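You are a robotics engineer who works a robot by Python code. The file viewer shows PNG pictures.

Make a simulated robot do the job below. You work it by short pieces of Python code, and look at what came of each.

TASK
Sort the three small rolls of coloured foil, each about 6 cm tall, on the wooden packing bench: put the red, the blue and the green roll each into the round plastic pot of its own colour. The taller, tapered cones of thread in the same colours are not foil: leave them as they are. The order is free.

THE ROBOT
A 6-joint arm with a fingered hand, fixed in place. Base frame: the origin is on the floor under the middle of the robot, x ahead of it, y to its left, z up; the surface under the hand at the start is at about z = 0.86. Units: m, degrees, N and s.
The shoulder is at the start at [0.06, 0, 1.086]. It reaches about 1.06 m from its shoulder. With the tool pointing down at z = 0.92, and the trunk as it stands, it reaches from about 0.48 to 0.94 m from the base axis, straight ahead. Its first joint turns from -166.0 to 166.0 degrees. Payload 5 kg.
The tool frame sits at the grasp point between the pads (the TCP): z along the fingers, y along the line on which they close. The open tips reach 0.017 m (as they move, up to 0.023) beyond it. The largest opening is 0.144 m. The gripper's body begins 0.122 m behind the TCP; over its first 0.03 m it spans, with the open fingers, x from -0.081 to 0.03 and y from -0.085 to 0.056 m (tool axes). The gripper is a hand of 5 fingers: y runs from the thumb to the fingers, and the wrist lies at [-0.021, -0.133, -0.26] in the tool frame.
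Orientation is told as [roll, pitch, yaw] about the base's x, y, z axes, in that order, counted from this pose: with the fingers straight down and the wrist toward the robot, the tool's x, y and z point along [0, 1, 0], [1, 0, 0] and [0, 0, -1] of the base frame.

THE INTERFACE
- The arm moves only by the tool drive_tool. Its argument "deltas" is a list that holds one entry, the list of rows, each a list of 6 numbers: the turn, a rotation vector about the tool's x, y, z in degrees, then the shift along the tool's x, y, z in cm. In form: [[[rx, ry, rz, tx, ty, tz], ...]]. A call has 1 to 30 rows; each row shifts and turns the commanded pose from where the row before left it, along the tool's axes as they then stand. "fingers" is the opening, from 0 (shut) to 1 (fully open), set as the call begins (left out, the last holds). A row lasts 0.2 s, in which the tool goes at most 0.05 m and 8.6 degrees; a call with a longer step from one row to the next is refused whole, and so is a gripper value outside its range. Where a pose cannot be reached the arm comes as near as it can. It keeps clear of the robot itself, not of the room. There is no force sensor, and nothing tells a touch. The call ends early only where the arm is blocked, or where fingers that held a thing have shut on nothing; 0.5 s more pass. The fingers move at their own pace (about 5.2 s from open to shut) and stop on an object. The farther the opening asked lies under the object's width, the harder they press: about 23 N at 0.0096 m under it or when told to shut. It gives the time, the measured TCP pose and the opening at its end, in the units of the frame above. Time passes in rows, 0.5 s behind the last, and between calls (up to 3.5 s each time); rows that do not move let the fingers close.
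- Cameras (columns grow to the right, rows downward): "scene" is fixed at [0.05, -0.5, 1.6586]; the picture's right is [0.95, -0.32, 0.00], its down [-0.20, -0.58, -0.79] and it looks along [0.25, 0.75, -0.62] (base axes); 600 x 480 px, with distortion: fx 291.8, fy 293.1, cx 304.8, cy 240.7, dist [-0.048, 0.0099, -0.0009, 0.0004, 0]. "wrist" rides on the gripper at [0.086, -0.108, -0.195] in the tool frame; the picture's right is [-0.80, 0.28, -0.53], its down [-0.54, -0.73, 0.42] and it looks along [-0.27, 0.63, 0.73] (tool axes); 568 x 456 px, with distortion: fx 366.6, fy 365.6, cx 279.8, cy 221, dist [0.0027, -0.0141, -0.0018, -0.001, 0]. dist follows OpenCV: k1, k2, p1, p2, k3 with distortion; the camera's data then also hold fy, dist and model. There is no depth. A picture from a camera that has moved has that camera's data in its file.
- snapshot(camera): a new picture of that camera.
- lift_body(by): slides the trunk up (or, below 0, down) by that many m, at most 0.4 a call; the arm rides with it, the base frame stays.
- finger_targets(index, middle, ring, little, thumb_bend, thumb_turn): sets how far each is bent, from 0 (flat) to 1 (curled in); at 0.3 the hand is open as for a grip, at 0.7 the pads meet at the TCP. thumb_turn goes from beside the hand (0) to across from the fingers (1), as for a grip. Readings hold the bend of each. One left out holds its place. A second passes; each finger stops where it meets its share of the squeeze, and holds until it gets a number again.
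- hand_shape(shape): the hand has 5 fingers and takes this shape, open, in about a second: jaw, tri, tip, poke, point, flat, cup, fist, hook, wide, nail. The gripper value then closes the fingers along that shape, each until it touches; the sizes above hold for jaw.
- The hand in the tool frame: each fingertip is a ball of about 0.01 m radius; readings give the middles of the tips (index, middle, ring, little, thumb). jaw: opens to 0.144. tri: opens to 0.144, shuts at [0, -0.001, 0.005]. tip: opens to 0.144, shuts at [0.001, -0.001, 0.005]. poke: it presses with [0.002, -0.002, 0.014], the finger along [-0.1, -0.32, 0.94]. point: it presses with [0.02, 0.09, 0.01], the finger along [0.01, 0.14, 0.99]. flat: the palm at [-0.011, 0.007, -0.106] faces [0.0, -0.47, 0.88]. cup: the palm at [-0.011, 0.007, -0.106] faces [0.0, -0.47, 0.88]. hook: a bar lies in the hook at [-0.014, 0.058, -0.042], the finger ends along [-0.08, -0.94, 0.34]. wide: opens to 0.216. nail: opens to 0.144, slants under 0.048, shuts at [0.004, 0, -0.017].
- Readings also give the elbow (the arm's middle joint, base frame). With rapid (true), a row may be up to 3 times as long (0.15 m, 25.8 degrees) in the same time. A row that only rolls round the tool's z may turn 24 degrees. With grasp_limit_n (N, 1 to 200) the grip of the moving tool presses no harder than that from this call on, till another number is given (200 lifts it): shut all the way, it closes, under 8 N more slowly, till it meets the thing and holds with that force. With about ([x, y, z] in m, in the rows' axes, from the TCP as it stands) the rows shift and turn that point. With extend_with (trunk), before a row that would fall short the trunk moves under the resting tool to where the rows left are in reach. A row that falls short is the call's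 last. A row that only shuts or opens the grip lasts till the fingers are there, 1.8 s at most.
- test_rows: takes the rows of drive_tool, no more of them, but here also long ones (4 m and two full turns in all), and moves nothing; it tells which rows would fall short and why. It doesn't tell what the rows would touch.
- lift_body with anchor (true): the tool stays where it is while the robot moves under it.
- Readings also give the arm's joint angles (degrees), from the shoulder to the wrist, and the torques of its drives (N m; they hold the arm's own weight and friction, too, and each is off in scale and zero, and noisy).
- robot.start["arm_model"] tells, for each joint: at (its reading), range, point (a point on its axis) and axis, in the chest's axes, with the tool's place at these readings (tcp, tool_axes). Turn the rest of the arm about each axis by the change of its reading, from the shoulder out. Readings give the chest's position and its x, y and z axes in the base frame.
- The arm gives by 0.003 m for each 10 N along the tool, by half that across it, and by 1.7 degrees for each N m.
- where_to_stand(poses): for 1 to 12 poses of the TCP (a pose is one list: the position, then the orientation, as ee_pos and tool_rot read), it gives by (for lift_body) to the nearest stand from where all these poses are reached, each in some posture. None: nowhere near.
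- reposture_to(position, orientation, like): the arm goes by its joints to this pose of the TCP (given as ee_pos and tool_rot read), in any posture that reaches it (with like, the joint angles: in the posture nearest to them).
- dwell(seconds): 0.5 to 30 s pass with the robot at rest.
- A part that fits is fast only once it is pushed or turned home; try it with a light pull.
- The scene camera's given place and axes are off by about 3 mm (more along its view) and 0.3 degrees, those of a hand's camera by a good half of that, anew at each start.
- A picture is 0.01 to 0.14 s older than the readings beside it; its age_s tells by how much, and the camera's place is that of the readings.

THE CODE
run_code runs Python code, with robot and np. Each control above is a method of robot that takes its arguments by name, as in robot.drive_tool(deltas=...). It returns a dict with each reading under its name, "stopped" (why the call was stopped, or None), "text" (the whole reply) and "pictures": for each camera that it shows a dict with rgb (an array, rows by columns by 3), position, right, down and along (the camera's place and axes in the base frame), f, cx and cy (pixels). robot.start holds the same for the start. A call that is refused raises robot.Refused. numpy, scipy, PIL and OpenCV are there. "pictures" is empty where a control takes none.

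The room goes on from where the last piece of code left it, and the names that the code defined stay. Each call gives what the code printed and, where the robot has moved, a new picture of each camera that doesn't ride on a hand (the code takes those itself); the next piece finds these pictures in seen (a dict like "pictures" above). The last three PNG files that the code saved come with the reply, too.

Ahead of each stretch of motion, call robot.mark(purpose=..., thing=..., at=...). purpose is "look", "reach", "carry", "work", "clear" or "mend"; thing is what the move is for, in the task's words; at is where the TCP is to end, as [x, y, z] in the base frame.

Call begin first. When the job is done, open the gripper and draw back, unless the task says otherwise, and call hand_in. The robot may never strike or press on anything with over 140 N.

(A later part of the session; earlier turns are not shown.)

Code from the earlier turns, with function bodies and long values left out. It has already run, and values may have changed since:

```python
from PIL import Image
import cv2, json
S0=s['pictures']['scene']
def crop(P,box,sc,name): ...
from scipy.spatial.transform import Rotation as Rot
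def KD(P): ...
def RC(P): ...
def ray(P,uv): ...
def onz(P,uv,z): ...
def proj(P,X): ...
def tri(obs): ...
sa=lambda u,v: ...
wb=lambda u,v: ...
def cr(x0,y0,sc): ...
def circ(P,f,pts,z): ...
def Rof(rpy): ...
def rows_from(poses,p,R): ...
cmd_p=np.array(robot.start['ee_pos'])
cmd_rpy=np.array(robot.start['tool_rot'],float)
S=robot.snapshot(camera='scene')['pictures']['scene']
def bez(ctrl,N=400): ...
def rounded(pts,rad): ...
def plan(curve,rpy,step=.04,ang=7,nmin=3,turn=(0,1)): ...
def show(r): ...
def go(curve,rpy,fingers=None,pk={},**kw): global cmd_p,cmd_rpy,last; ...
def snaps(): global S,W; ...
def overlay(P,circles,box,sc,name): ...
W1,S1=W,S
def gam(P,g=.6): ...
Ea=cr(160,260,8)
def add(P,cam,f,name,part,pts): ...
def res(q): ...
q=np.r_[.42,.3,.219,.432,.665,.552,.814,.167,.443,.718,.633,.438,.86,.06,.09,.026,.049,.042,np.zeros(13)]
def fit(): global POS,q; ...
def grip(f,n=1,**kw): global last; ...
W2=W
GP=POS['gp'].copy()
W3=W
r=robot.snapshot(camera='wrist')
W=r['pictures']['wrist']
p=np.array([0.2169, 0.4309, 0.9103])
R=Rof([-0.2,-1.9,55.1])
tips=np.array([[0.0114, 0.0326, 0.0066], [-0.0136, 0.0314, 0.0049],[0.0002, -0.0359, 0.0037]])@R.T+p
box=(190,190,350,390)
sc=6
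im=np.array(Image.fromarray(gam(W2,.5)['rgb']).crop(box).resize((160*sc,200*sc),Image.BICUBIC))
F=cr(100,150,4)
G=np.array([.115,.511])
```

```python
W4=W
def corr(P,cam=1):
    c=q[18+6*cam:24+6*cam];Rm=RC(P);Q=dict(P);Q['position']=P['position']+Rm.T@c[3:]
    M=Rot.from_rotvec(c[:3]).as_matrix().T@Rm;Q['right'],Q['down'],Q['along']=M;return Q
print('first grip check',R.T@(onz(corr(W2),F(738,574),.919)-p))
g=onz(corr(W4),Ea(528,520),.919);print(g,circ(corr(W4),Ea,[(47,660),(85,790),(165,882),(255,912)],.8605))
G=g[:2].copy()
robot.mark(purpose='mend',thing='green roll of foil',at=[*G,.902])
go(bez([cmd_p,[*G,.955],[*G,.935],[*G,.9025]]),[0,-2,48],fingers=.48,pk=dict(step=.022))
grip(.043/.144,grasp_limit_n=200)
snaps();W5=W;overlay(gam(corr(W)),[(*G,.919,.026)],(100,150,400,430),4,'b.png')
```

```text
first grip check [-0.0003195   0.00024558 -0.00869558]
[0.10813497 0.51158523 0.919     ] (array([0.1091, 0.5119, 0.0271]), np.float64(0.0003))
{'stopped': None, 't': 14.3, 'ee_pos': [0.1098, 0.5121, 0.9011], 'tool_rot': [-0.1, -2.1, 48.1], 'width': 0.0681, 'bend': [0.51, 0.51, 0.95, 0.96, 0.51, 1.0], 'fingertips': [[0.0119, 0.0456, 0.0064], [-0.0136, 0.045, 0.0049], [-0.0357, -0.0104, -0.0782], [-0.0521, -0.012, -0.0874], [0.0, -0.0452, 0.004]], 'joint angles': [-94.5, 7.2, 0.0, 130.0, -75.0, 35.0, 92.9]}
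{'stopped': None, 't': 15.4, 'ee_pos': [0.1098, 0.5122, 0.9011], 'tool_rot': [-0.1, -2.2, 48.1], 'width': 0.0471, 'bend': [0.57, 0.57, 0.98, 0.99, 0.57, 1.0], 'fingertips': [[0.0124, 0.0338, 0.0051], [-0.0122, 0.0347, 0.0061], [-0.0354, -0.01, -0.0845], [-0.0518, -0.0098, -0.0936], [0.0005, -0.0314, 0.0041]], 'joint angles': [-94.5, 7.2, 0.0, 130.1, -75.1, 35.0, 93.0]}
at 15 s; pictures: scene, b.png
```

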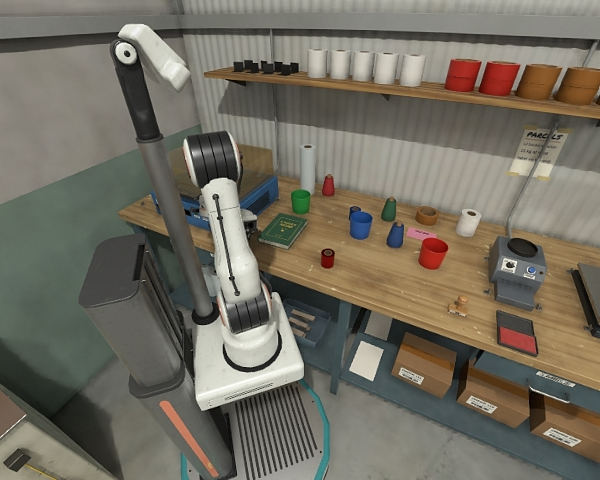

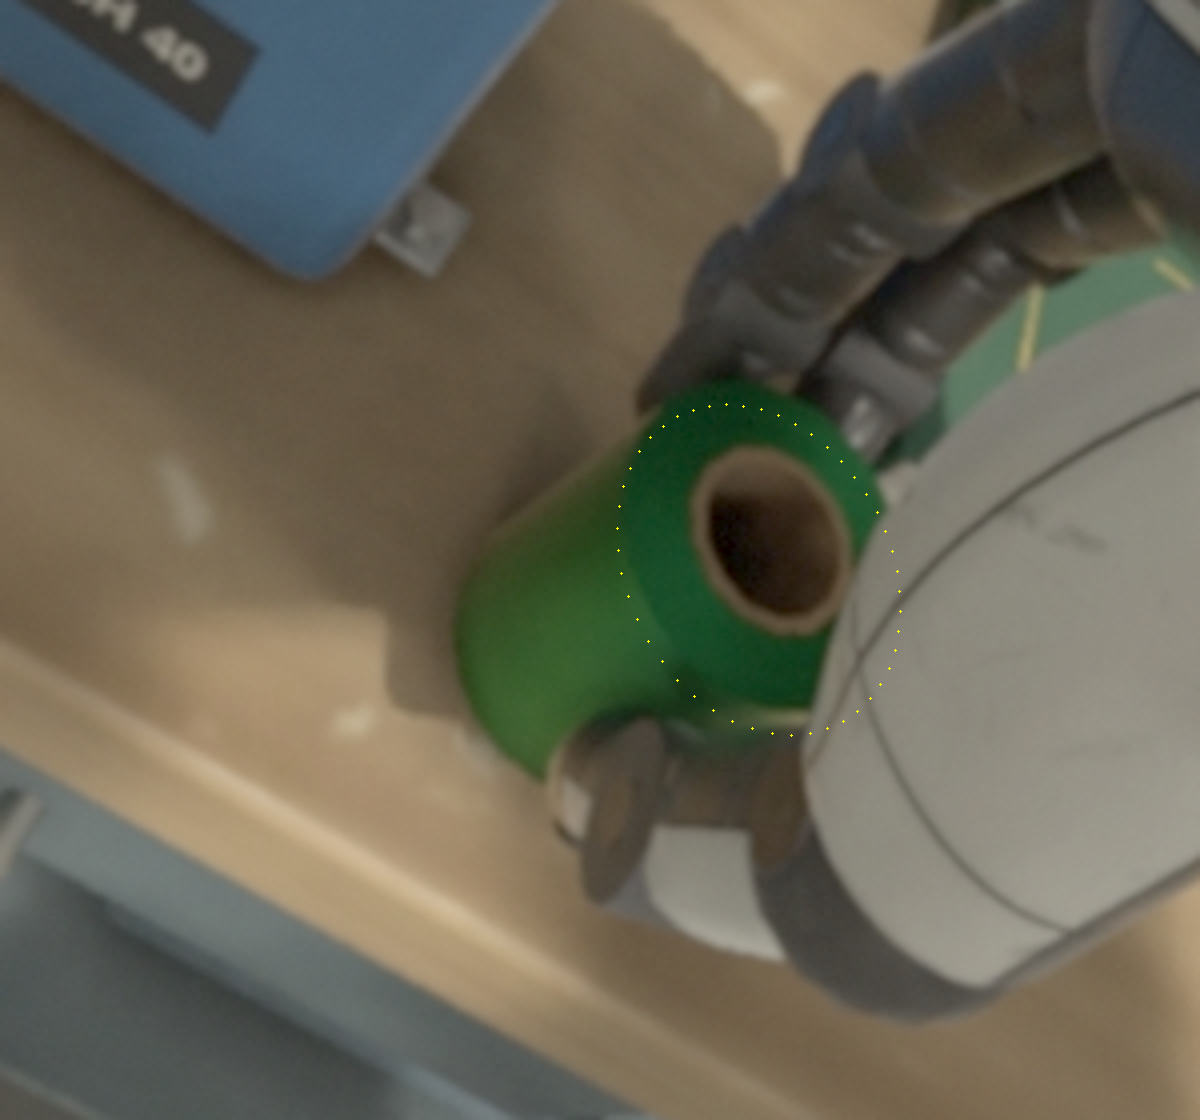

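```python
robot.mark(purpose='carry',thing='green roll of foil',at=[*GP,.967])
go(bez([cmd_p,cmd_p+[0,0,.02]]),[0,-2,48],pk=dict(step=.008))
snaps();W6=W
def pair(P,Q,name,box=(190,190,350,390),sc=4):
    ims=[np.array(Image.fromarray(gam(X)['rgb']).crop(box).resize(((box[2]-box[0])*sc,(box[3]-box[1])*sc),Image.BICUBIC)) for X in(P,Q)]
    Image.fromarray(np.hstack(ims)).save(name)
pair(W5,W6,'a.png')
```

```text
{'stopped': None, 't': 16.8, 'ee_pos': [0.1095, 0.512, 0.9206], 'tool_rot': [-0.1, -2.1, 48.1], 'width': 0.0473, 'bend': [0.57, 0.57, 1.0, 1.0, 0.57, 1.0], 'fingertips': [[0.0125, 0.0342, 0.0069], [-0.013, 0.0345, 0.0049], [-0.0354, -0.006, -0.0936], [-0.0525, -0.0087, -0.1001], [0.0, -0.0326, 0.0042]], 'joint angles': [-94.5, 5.0, 0.0, 129.3, -70.9, 36.5, 87.2]}
at 17 s; pictures: scene, a.png
```

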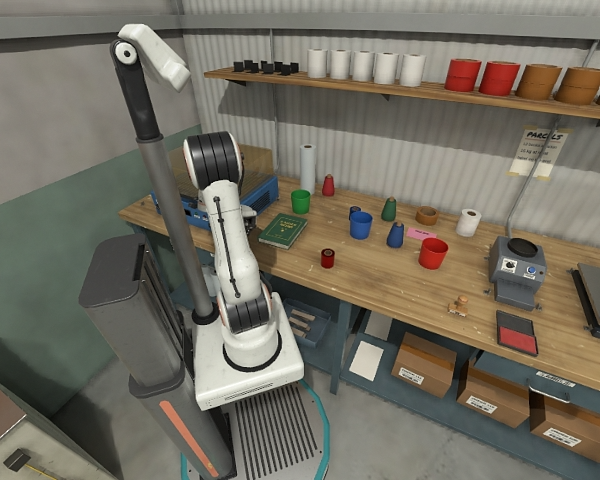

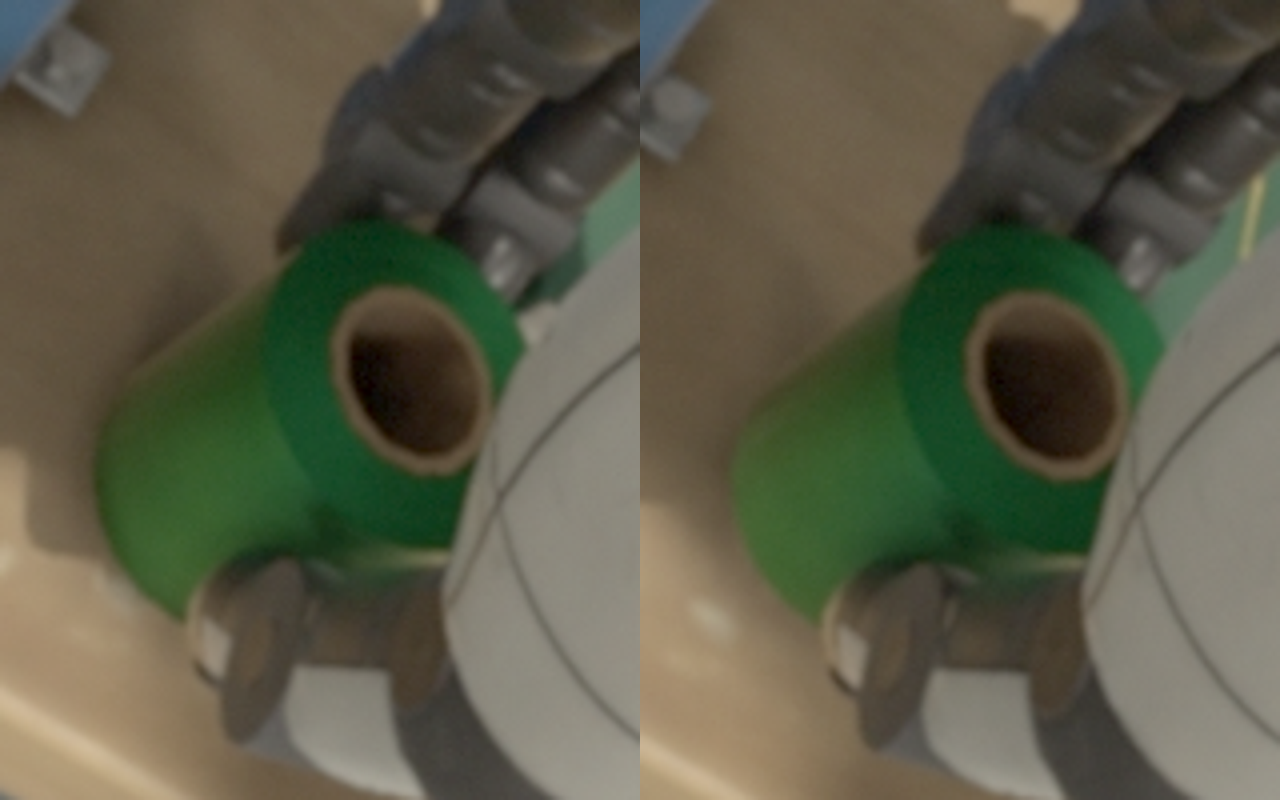

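```python
o,d=ray(S0,(271.7,149.7));print('hood top',o+d*(0.87-o[1])/d[1])
go(bez([cmd_p,[*G,1.0],[.17,.52,1.035],[.33,.64,1.04],[*GP,1.035],[*GP,1.012]]),[0,-2,55],pk=dict(step=.03))
snaps();W7=W;overlay(gam(corr(W)),[(*GP,.9505,.0495),(*GP,.8605,.042)],(100,150,400,430),4,'b.png');crop(S,(255,140,345,225),10,'a.png');pair(W6,W7,'c.png')
```

```text
hood top [0.34706895 0.87       1.13330877]
{'stopped': None, 't': 21.5, 'ee_pos': [0.4422, 0.7215, 1.0132], 'tool_rot': [-0.1, -2.3, 55.1], 'width': 0.0474, 'bend': [0.57, 0.57, 1.0, 1.0, 0.57, 1.0], 'fingertips': [[0.0125, 0.0342, 0.0069], [-0.013, 0.0345, 0.0049], [-0.0354, -0.006, -0.0936], [-0.0525, -0.0087, -0.1001], [0.0, -0.0326, 0.0042]], 'joint angles': [-61.8, 40.9, 0.0, 62.7, -18.4, 43.5, -0.3]}
at 22 s; pictures: scene, b.png, a.png, c.png
```

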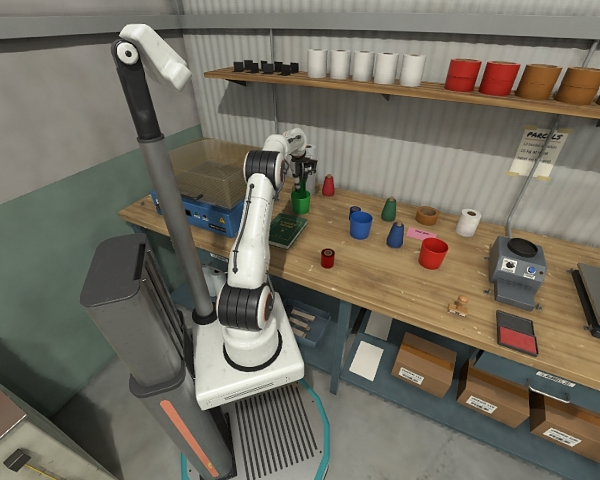

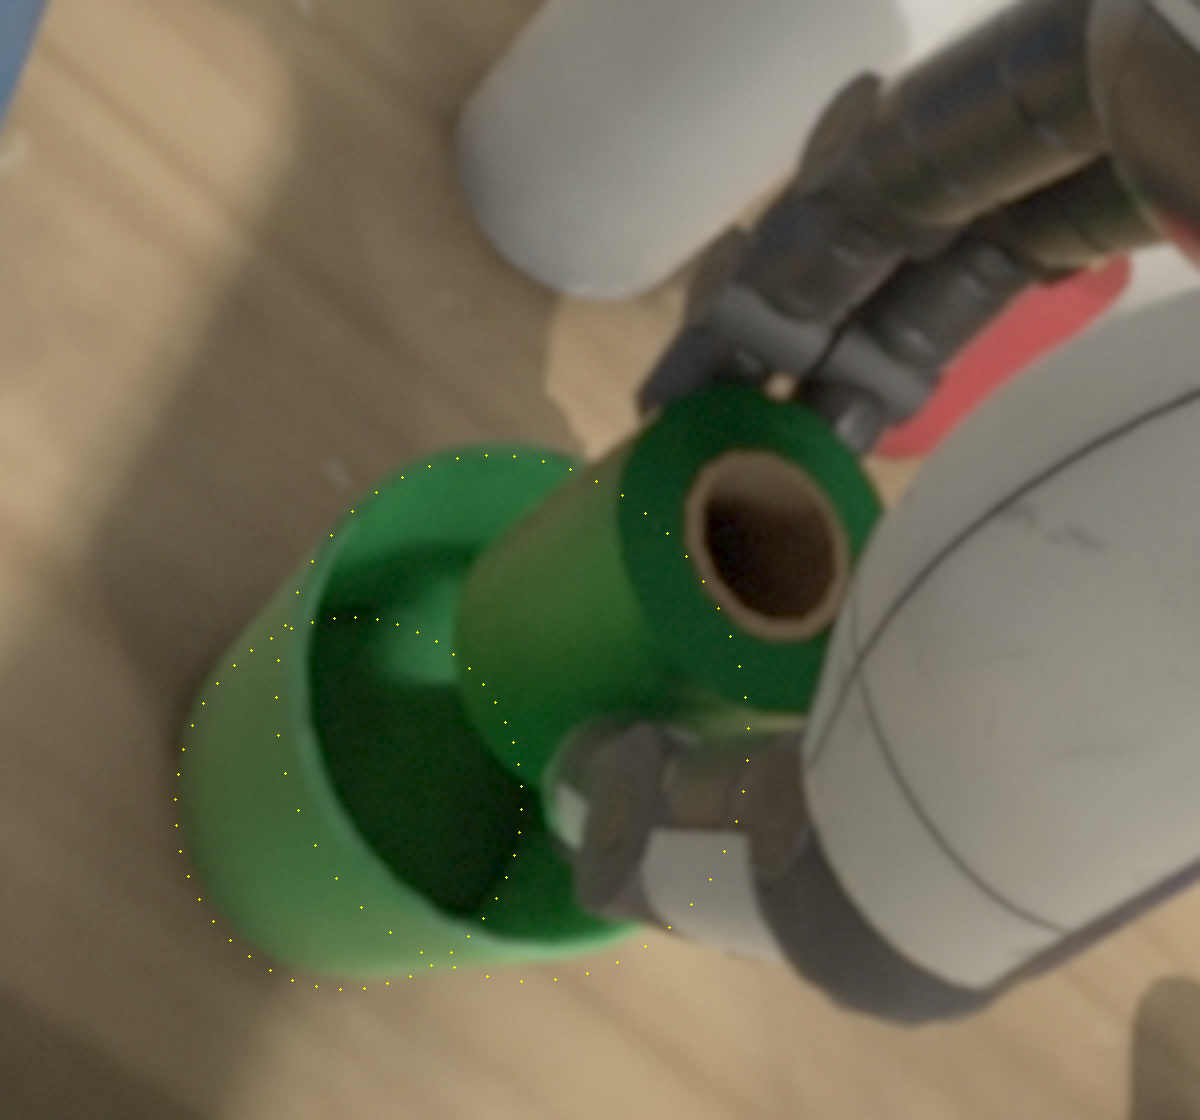

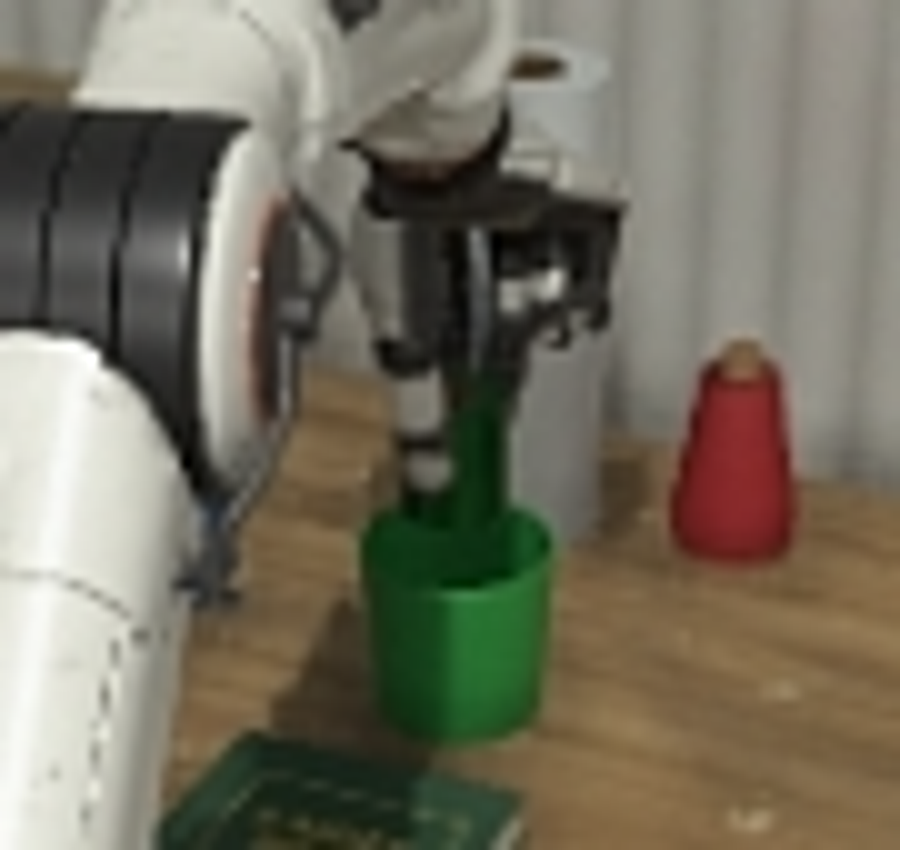

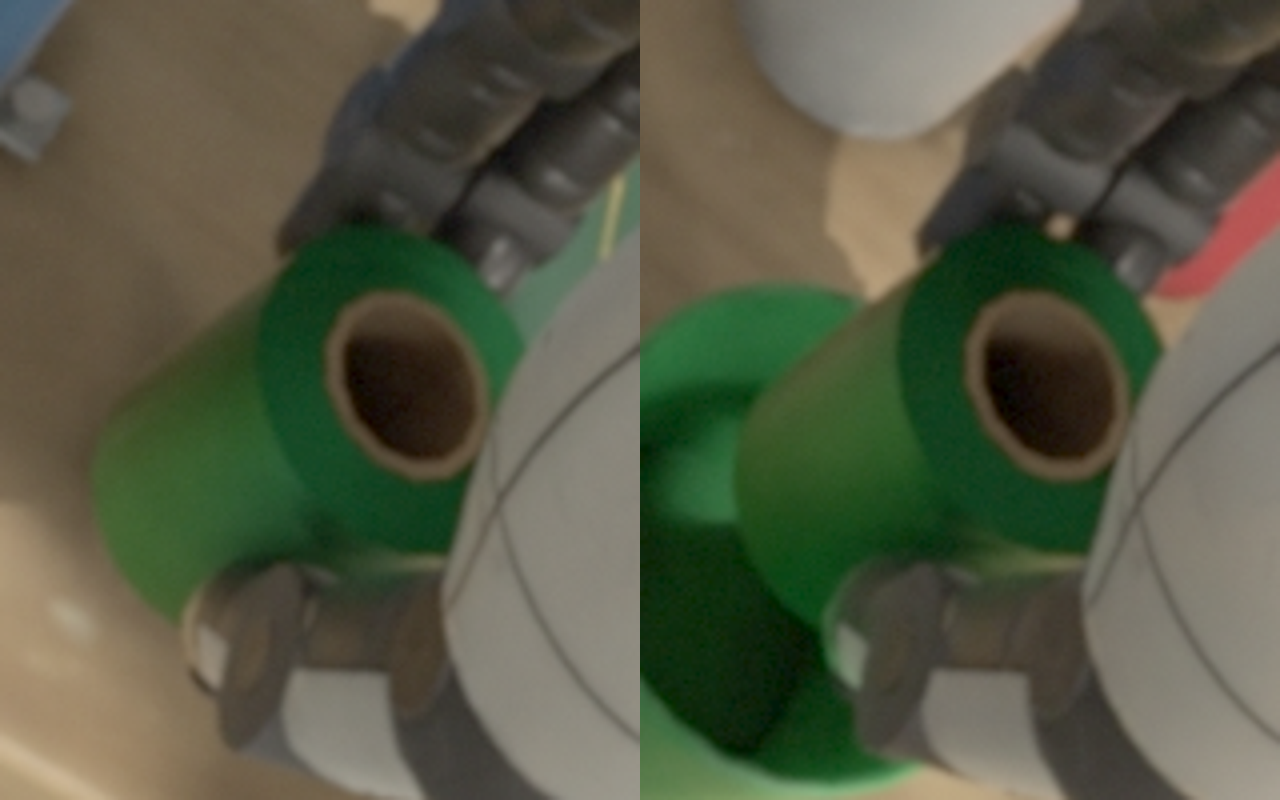

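```python
pts=[(575,457),(505,441),(430,455),(360,502),(313,580),(294,680),(310,780),(360,870),(440,935),(535,958),(620,940)]
for z in(.948,.951,.954):print(z,circ(corr(W7),F,pts,z))
print(circ(corr(W7),F,[(180,780),(200,880),(260,950),(340,980)],.8605))
add(W7,1,F,'gp','top',pts);add(W7,1,F,'gp','bot',[(180,780),(200,880),(260,950),(340,980)])
add(W4,1,wb,'rr','c',[(1038,880)])
fit()
overlay(gam(corr(W7)),[(*POS['gp'],q[12]+q[14],q[16]),(*POS['gp'],q[12],q[17])],(130,240,300,410),6,'b.png')
```

```text
0.948 (array([0.4465, 0.7243, 0.0497]), np.float64(0.0005))
0.951 (array([0.4449, 0.7237, 0.0491]), np.float64(0.0005))
0.954 (array([0.4432, 0.7231, 0.0486]), np.float64(0.0005))
(array([0.445 , 0.7235, 0.0435]), np.float64(0.0))
{'rr': [0.417, 0.2996], 'gr': [0.2153, 0.4317], 'br': [0.6674, 0.5564], 'rp': [0.8156, 0.1696], 'gp': [0.4452, 0.725], 'bp': [0.6343, 0.441]}
zt,hr,hp,rr,rpt,rpb [0.8593 0.0582 0.0899 0.0263 0.0497 0.0435] cams [ 0.0003  0.0002  0.0025 -0.0005 -0.0003  0.     -0.0022 -0.0039  0.0024
 -0.0015 -0.0001 -0.0046  0.0004] rms 0.66 sd [0.0009 0.0008 0.0009 0.001  0.0013 0.0013 0.002  0.002  0.001  0.001
 0.001  0.0011 0.002  0.0006 0.0007 0.0002 0.0002 0.0006]
at 22 s; pictures: b.png
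```

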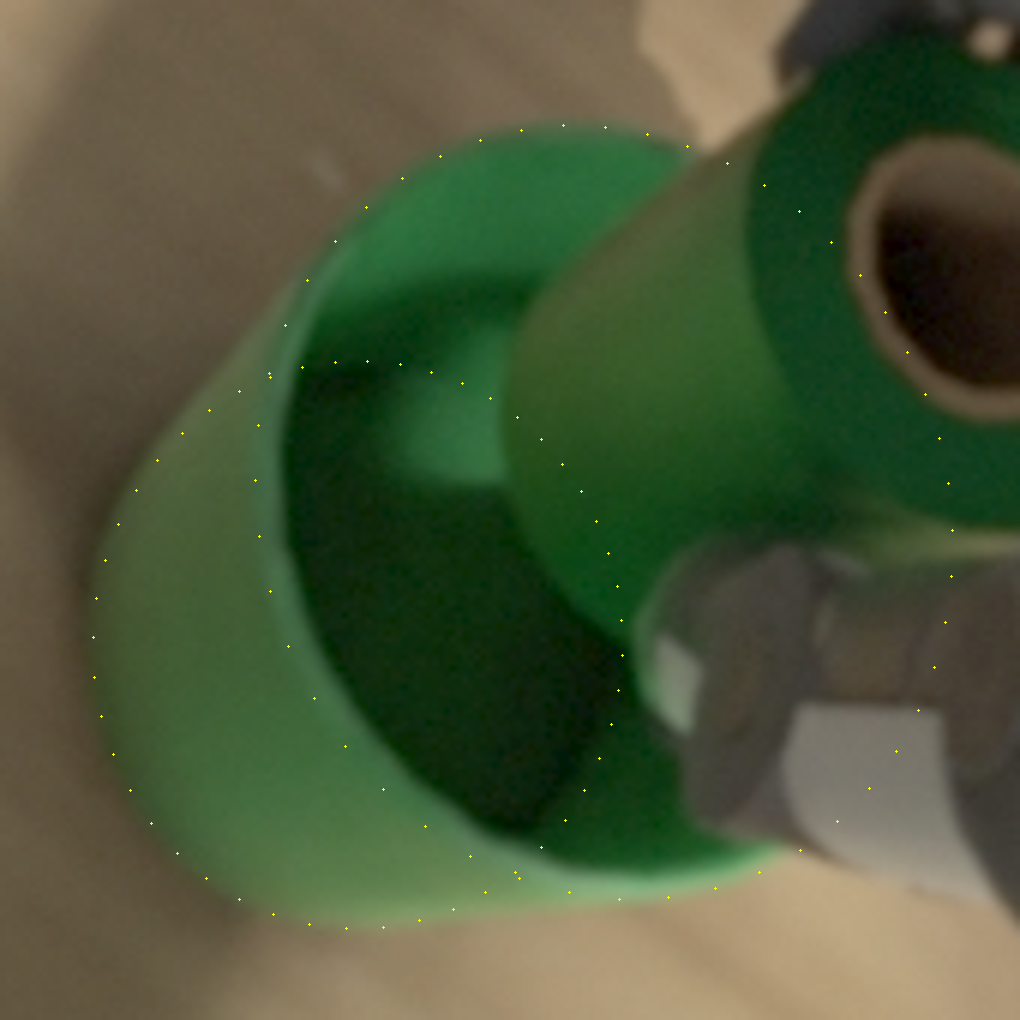

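```python
T=np.array([.444,.7228])
robot.mark(purpose='carry',thing='green roll of foil',at=[*T,.962])
go(bez([cmd_p,[*T,1.0],[*T,.985],[*T,.962]]),[0,-2,55],pk=dict(step=.018))
snaps();W8=W;crop(S,(270,165,330,225),14,'a.png')
robot.mark(purpose='clear',thing='green roll of foil',at=[*T,1.0])
grip(.056/.144)
snaps();W9=W;pair(W8,W9,'b.png',box=(150,190,350,400),sc=3)
overlay(gam(corr(W9)),[(*POS['gp'],q[12]+q[14],q[16]),(*POS['gp'],q[12],q[17])],(130,200,340,410),5,'c.png')
```

```text
{'stopped': None, 't': 23.0, 'ee_pos': [0.4442, 0.7244, 0.9631], 'tool_rot': [-0.1, -2.3, 55.1], 'width': 0.0474, 'bend': [0.57, 0.57, 1.0, 1.0, 0.57, 1.0], 'fingertips': [[0.0125, 0.0342, 0.0069], [-0.013, 0.0345, 0.0049], [-0.0354, -0.006, -0.0936], [-0.0525, -0.0087, -0.1001], [0.0, -0.0326, 0.0042]], 'joint angles': [-61.7, 43.2, 0.0, 65.9, -17.7, 37.0, 2.7]}
{'stopped': None, 't': 24.5, 'ee_pos': [0.4439, 0.7245, 0.9635], 'tool_rot': [0.0, -2.3, 55.1], 'width': 0.0561, 'bend': [0.55, 0.55, 0.99, 1.0, 0.54, 1.0], 'fingertips': [[0.0116, 0.0371, 0.0045], [-0.0127, 0.0382, 0.0052], [-0.0349, -0.0092, -0.0874], [-0.0522, -0.0103, -0.0943], [0.0004, -0.0375, 0.0036]], 'joint angles': [-61.7, 43.2, 0.0, 65.8, -17.6, 37.2, 2.5]}
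at 24 s; pictures: scene, a.png, b.png, c.png
```

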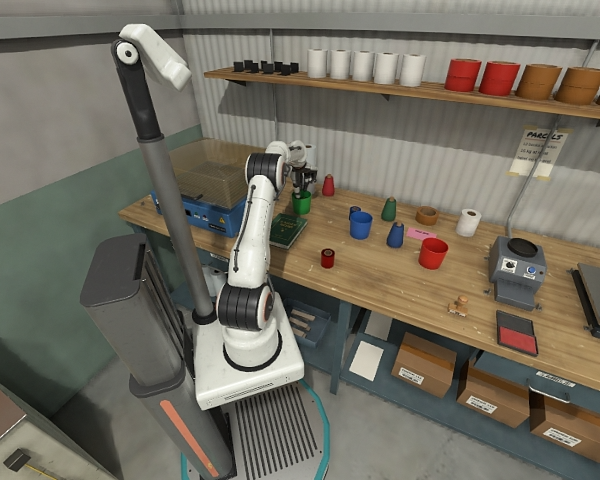

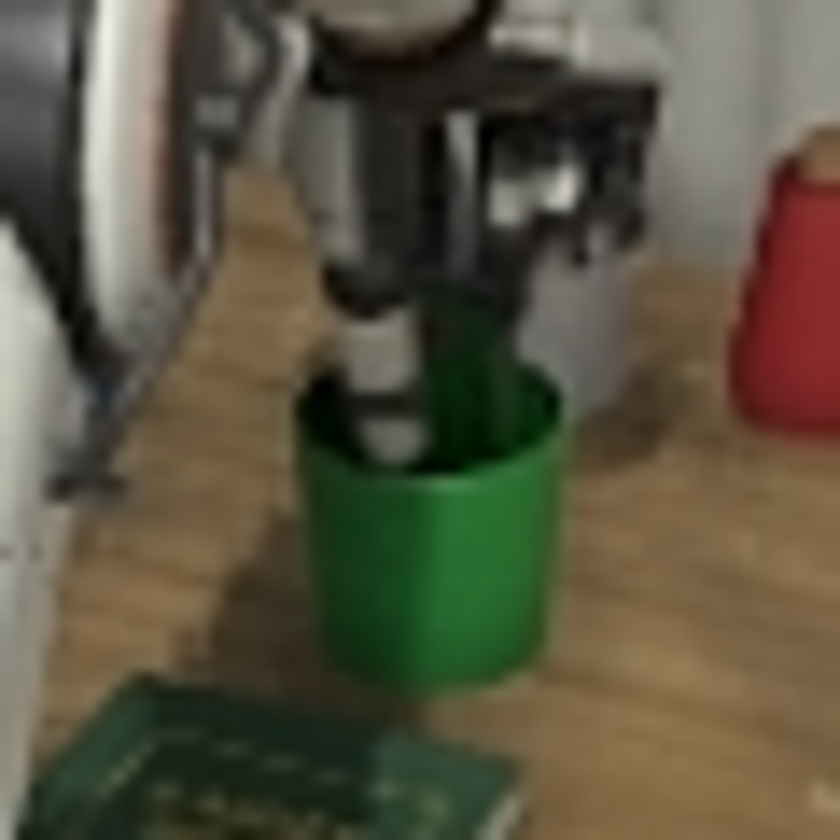

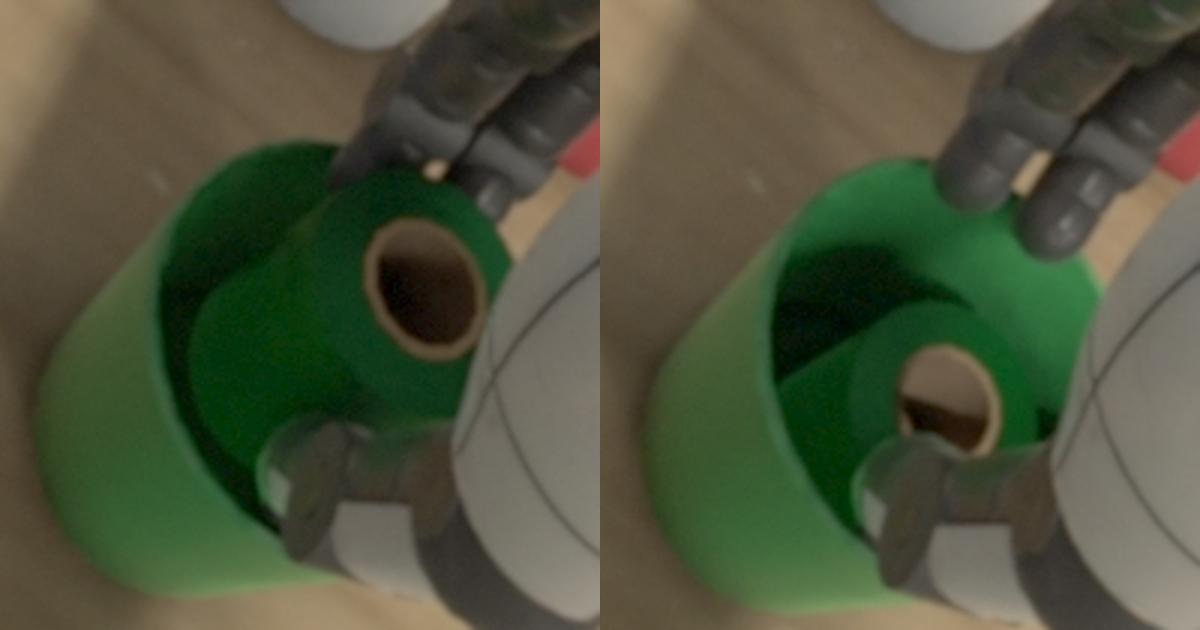

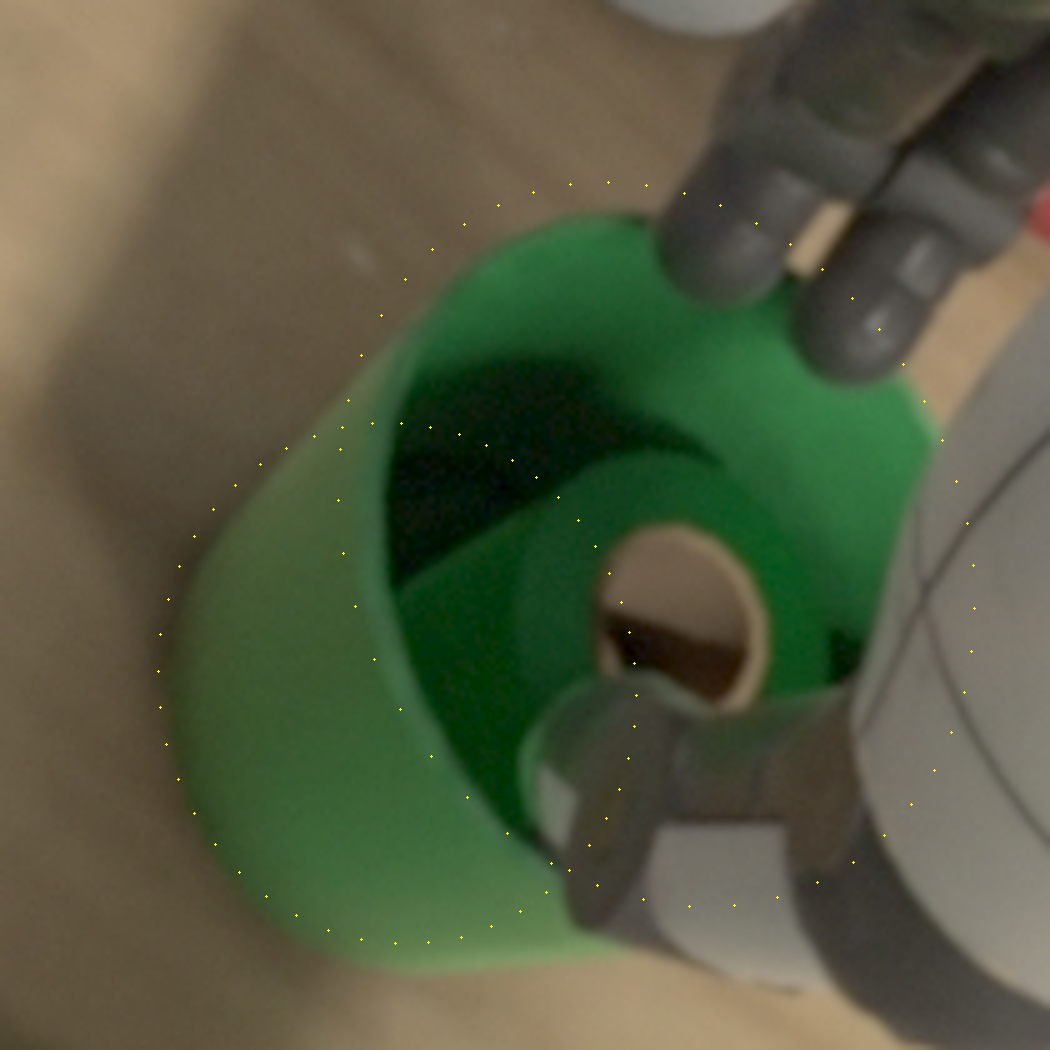

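```python
Bq=POS['br']-[.0003,.0008]
robot.mark(purpose='reach',thing='blue roll of foil',at=[*Bq,.902])
go(rounded([cmd_p,[*T,1.02],[*Bq,1.01],[*Bq,.9015]],[(.04,.06),(.08,.05)]),[0,-2,25],fingers=.52,pk=dict(step=.036,turn=(.08,.75)))
snaps();overlay(gam(corr(W)),[(*POS['br'],.918,.026),(*POS['bp'],.95,.0495)],(100,150,400,450),4,'b.png');crop(S,(315,165,405,250),10,'a.png')
```

```text
{'stopped': None, 't': 28.0, 'ee_pos': [0.6685, 0.5569, 0.9], 'tool_rot': [0.0, -2.1, 25.1], 'width': 0.0758, 'bend': [0.49, 0.49, 0.95, 0.96, 0.49, 1.0], 'fingertips': [[0.0119, 0.048, 0.0061], [-0.0119, 0.0465, 0.0052], [-0.0353, -0.0096, -0.0789], [-0.0506, -0.0107, -0.0879], [0.001, -0.0484, 0.0036]], 'joint angles': [-44.3, 48.0, 0.0, 66.7, -33.4, 34.7, 27.8]}
at 28 s; pictures: scene, b.png, a.png
```

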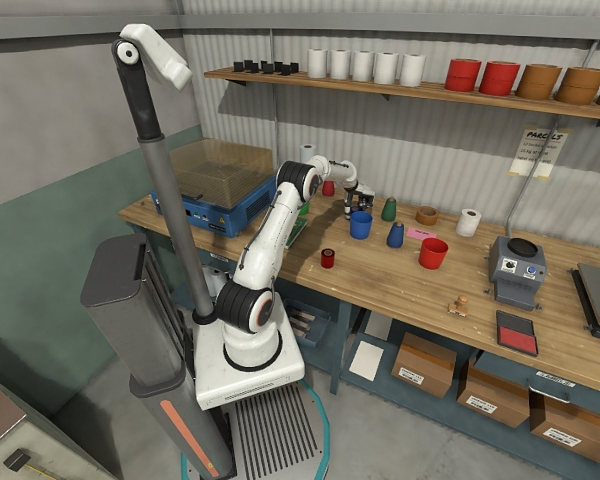

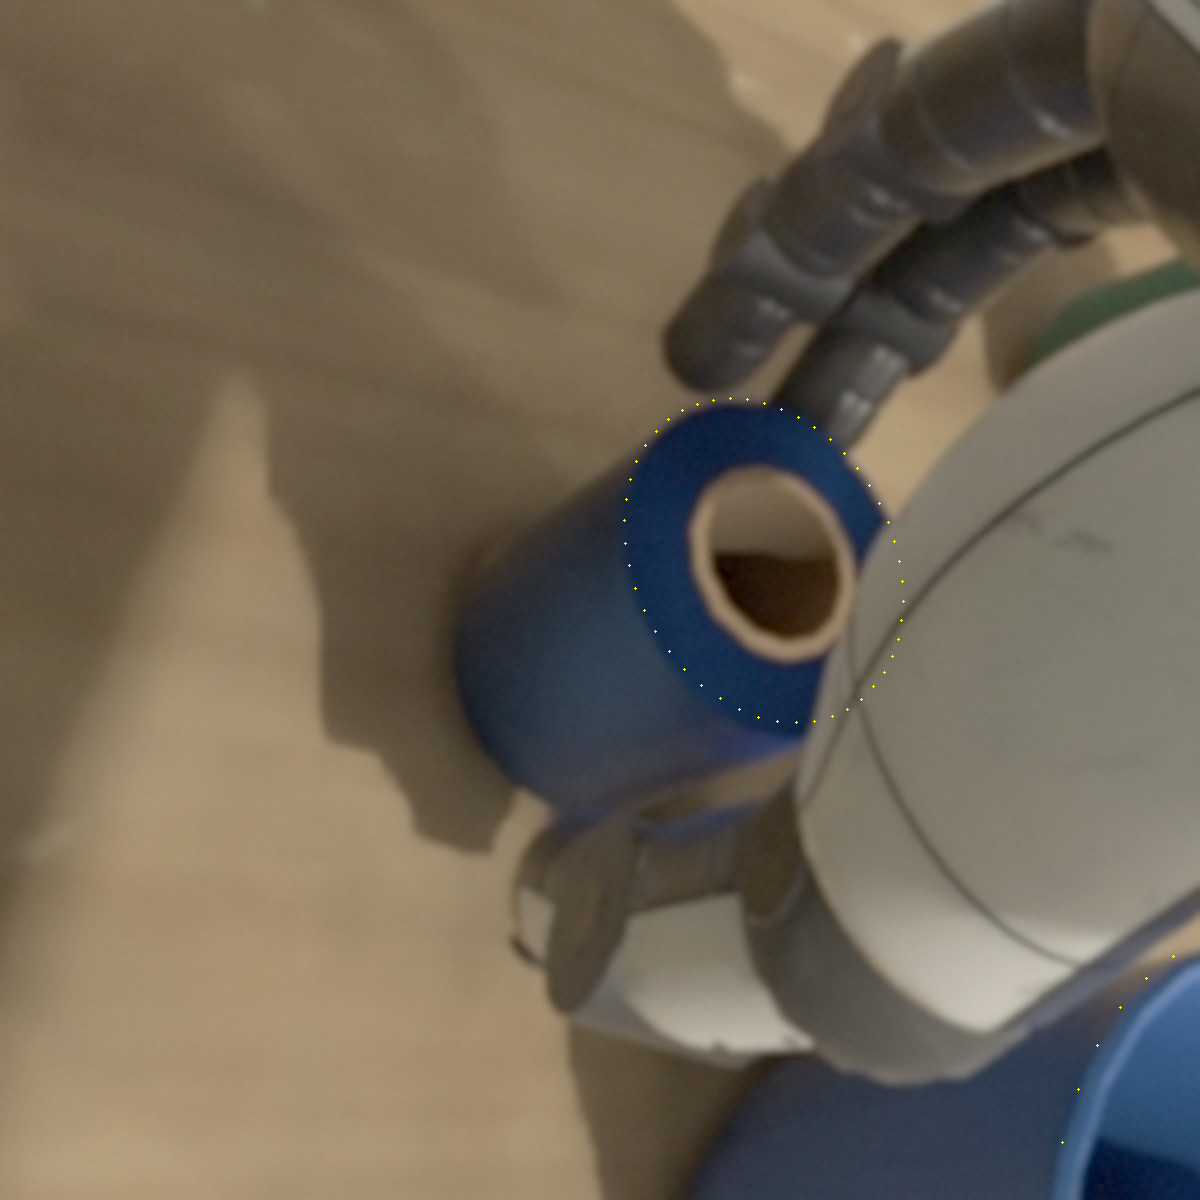

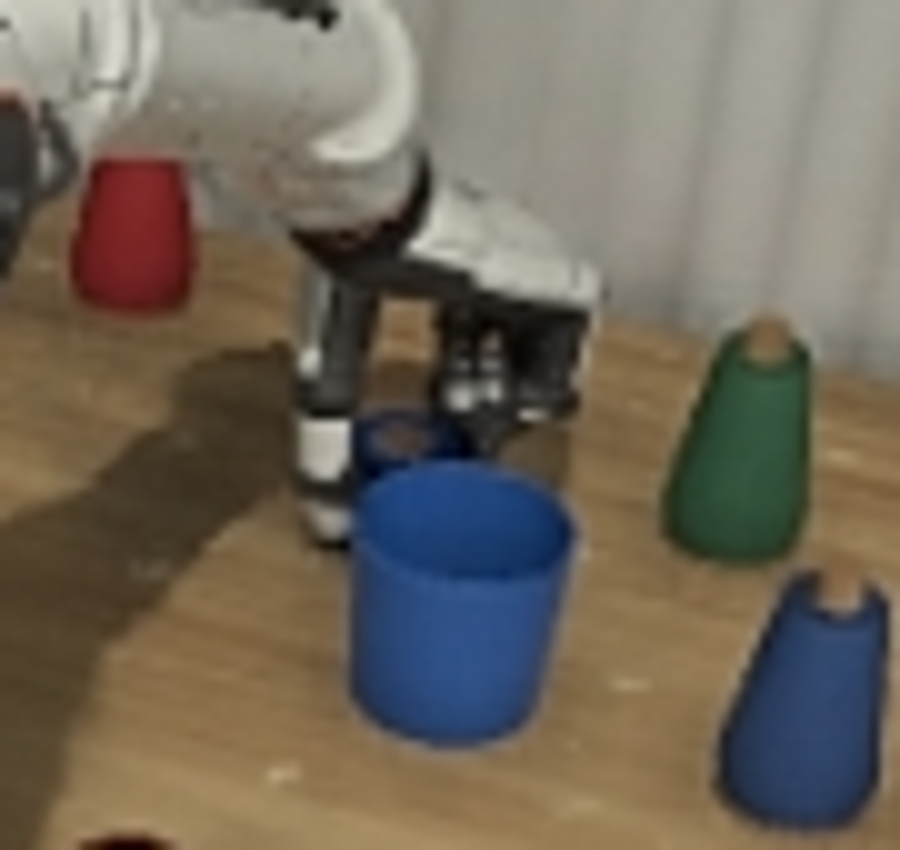

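```python
W10=W
R=Rof(last['tool_rot']);print(R.T@(onz(corr(W10),F(773,563),.918)-last['ee_pos']))
grip(.043/.144)
snaps();W11=W;pair(W5,W11,'a.png')
```

```text
[-0.00089612 -0.00198473 -0.01808487]
{'stopped': None, 't': 29.3, 'ee_pos': [0.6684, 0.557, 0.8999], 'tool_rot': [-0.1, -2.1, 25.2], 'width': 0.0468, 'bend': [0.58, 0.58, 0.97, 0.99, 0.56, 1.0], 'fingertips': [[0.0123, 0.0309, 0.0047], [-0.0132, 0.0323, 0.0046], [-0.0357, -0.0109, -0.0841], [-0.0518, -0.0112, -0.0926], [-0.0001, -0.0348, 0.0035]], 'joint angles': [-44.4, 48.0, 0.0, 66.7, -33.5, 34.7, 27.9]}
at 29 s; pictures: scene, a.png
```

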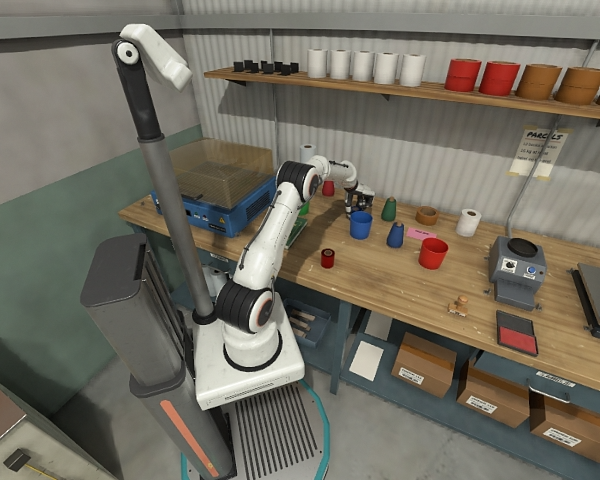

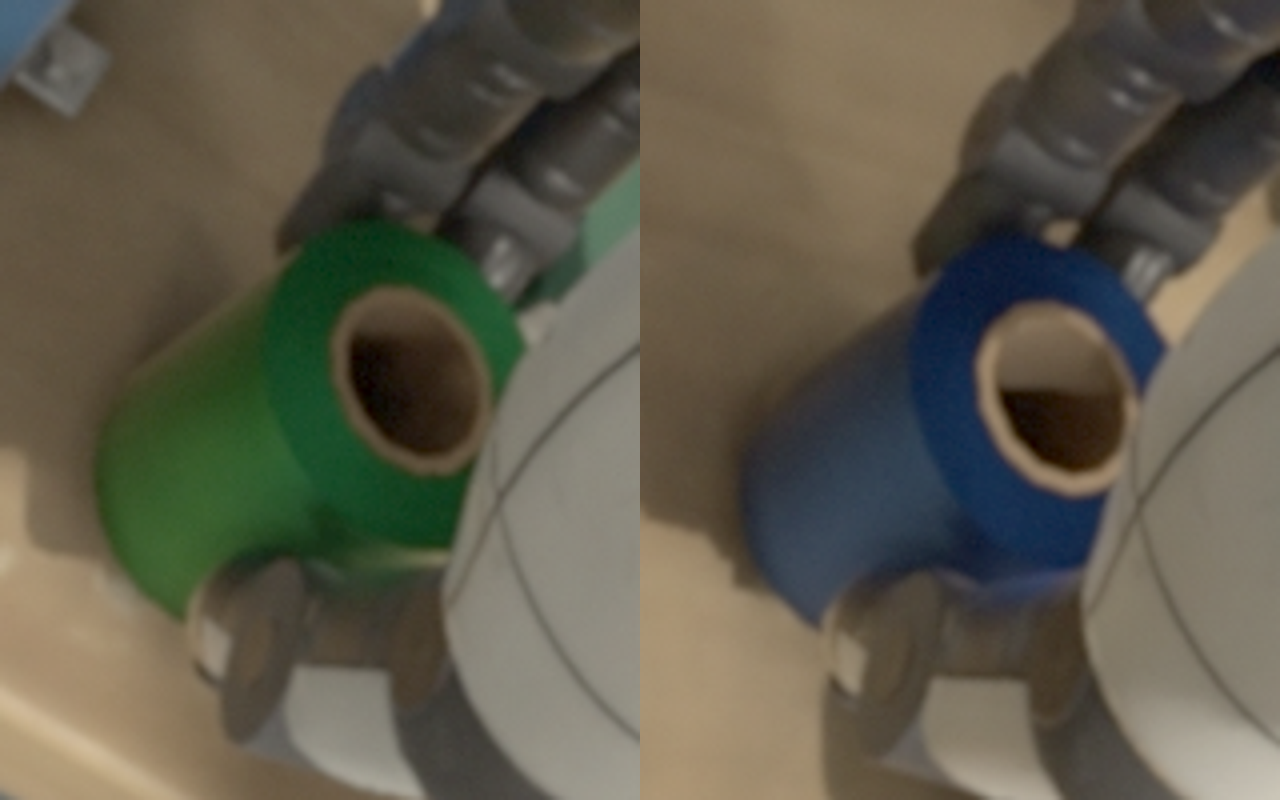

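```python
def plan(curve,rpy,step=.04,ang=7,nmin=3,turn=(0,1),slow=False):
    s=np.r_[0,np.cumsum(np.linalg.norm(np.diff(curve,axis=0),axis=1))];L=s[-1];rpy=np.array(rpy,float)
    for N in range(nmin,31):
        k=np.arange(N)+.5;up=np.interp(k,[0,4,8],[.06,.28,1]) if slow else k/2.5
        v=np.minimum(1,np.minimum(up,(N-k)/3.5));u=np.cumsum(v)/v.sum()
        w=np.clip((u-turn[0])/(turn[1]-turn[0]),0,1)
        poses=[(np.array([np.interp(x*L,s,curve[:,j]) for j in range(3)]),Rof(cmd_rpy+(rpy-cmd_rpy)*y)) for x,y in zip(u,w)]
        rows=rows_from(poses,cmd_p,Rof(cmd_rpy));a=np.array(rows)
        if np.linalg.norm(a[:,3:],axis=1).max()<=step*100 and np.linalg.norm(a[:,:3],axis=1).max()<=ang: return rows,poses
    raise Exception('too long')
T=POS['bp']+[.001,-.001]
robot.mark(purpose='carry',thing='blue roll of foil',at=[*T,.965])
go(rounded([cmd_p,[*Bq,1.022],[*T,1.022],[*T,1.005]],[(.04,.04),(.04,.017)]),[0,-2,25],pk=dict(step=.027,slow=True))
snaps();W12=W;overlay(gam(corr(W)),[(*POS['bp'],.9495,.0495),(*POS['bp'],.8595,.0435)],(100,150,400,430),4,'b.png')
```

```text
{'stopped': None, 't': 33.0, 'ee_pos': [0.6349, 0.4389, 1.0044], 'tool_rot': [0.0, -2.2, 25.2], 'width': 0.045, 'bend': [0.58, 0.58, 1.0, 1.0, 0.56, 1.0], 'fingertips': [[0.0126, 0.0307, 0.0056], [-0.0119, 0.0321, 0.0063], [-0.0351, -0.0077, -0.0883], [-0.0525, -0.0088, -0.0967], [-0.0002, -0.0362, 0.0033]], 'joint angles': [-38.2, 25.2, 0.0, 88.3, -25.7, 33.6, 16.7]}
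at 33 s; pictures: scene, b.png
```

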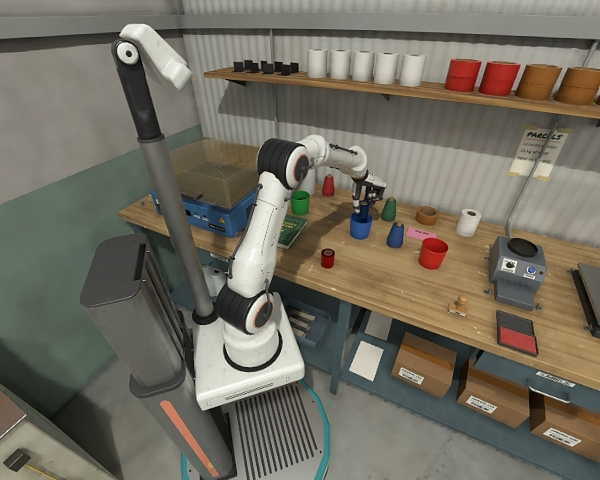

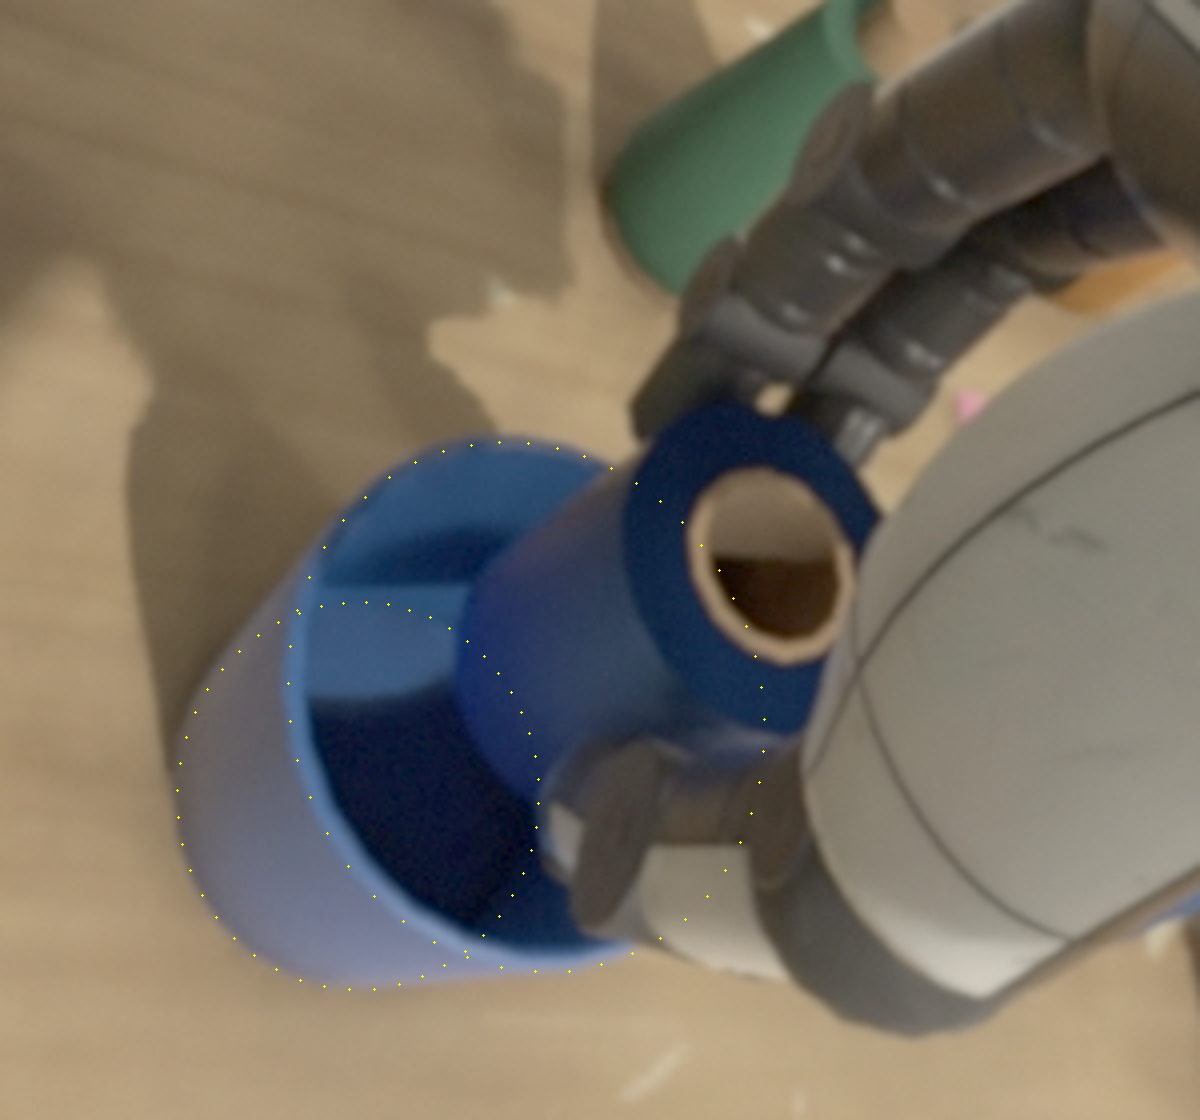

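```python
T=np.array([.6353,.4418])
robot.mark(purpose='carry',thing='blue roll of foil',at=[*T,.966])
go(bez([cmd_p,[*T,.995],[*T,.985],[*T,.9655]]),[0,-2,25],pk=dict(step=.018))
robot.mark(purpose='clear',thing='blue roll of foil',at=[*T,.966])
grip(.055/.144)
snaps();W13=W
overlay(gam(corr(W13)),[(*POS['bp'],q[12]+q[14],q[16]),(*POS['bp'],q[12],q[17])],(130,200,340,410),5,'c.png')
```

```text
{'stopped': None, 't': 34.3, 'ee_pos': [0.6377, 0.4429, 0.9656], 'tool_rot': [0.0, -2.2, 25.2], 'width': 0.0449, 'bend': [0.58, 0.58, 1.0, 1.0, 0.56, 1.0], 'fingertips': [[0.012, 0.0309, 0.0069], [-0.0119, 0.0321, 0.0063], [-0.0352, -0.0075, -0.0884], [-0.0526, -0.01, -0.0962], [0.0006, -0.0365, 0.0042]], 'joint angles': [-38.4, 27.7, 0.0, 90.3, -27.4, 28.7, 21.4]}
{'stopped': None, 't': 35.8, 'ee_pos': [0.6375, 0.4434, 0.9656], 'tool_rot': [0.0, -2.2, 25.2], 'width': 0.0543, 'bend': [0.54, 0.54, 0.97, 0.99, 0.55, 1.0], 'fingertips': [[0.0127, 0.0383, 0.0067], [-0.0117, 0.0369, 0.0058], [-0.0355, -0.0086, -0.0842], [-0.053, -0.0107, -0.0917], [0.0, -0.0403, 0.0054]], 'joint angles': [-38.4, 27.8, 0.0, 90.3, -27.5, 28.8, 21.5]}
at 36 s; pictures: scene, c.png
```

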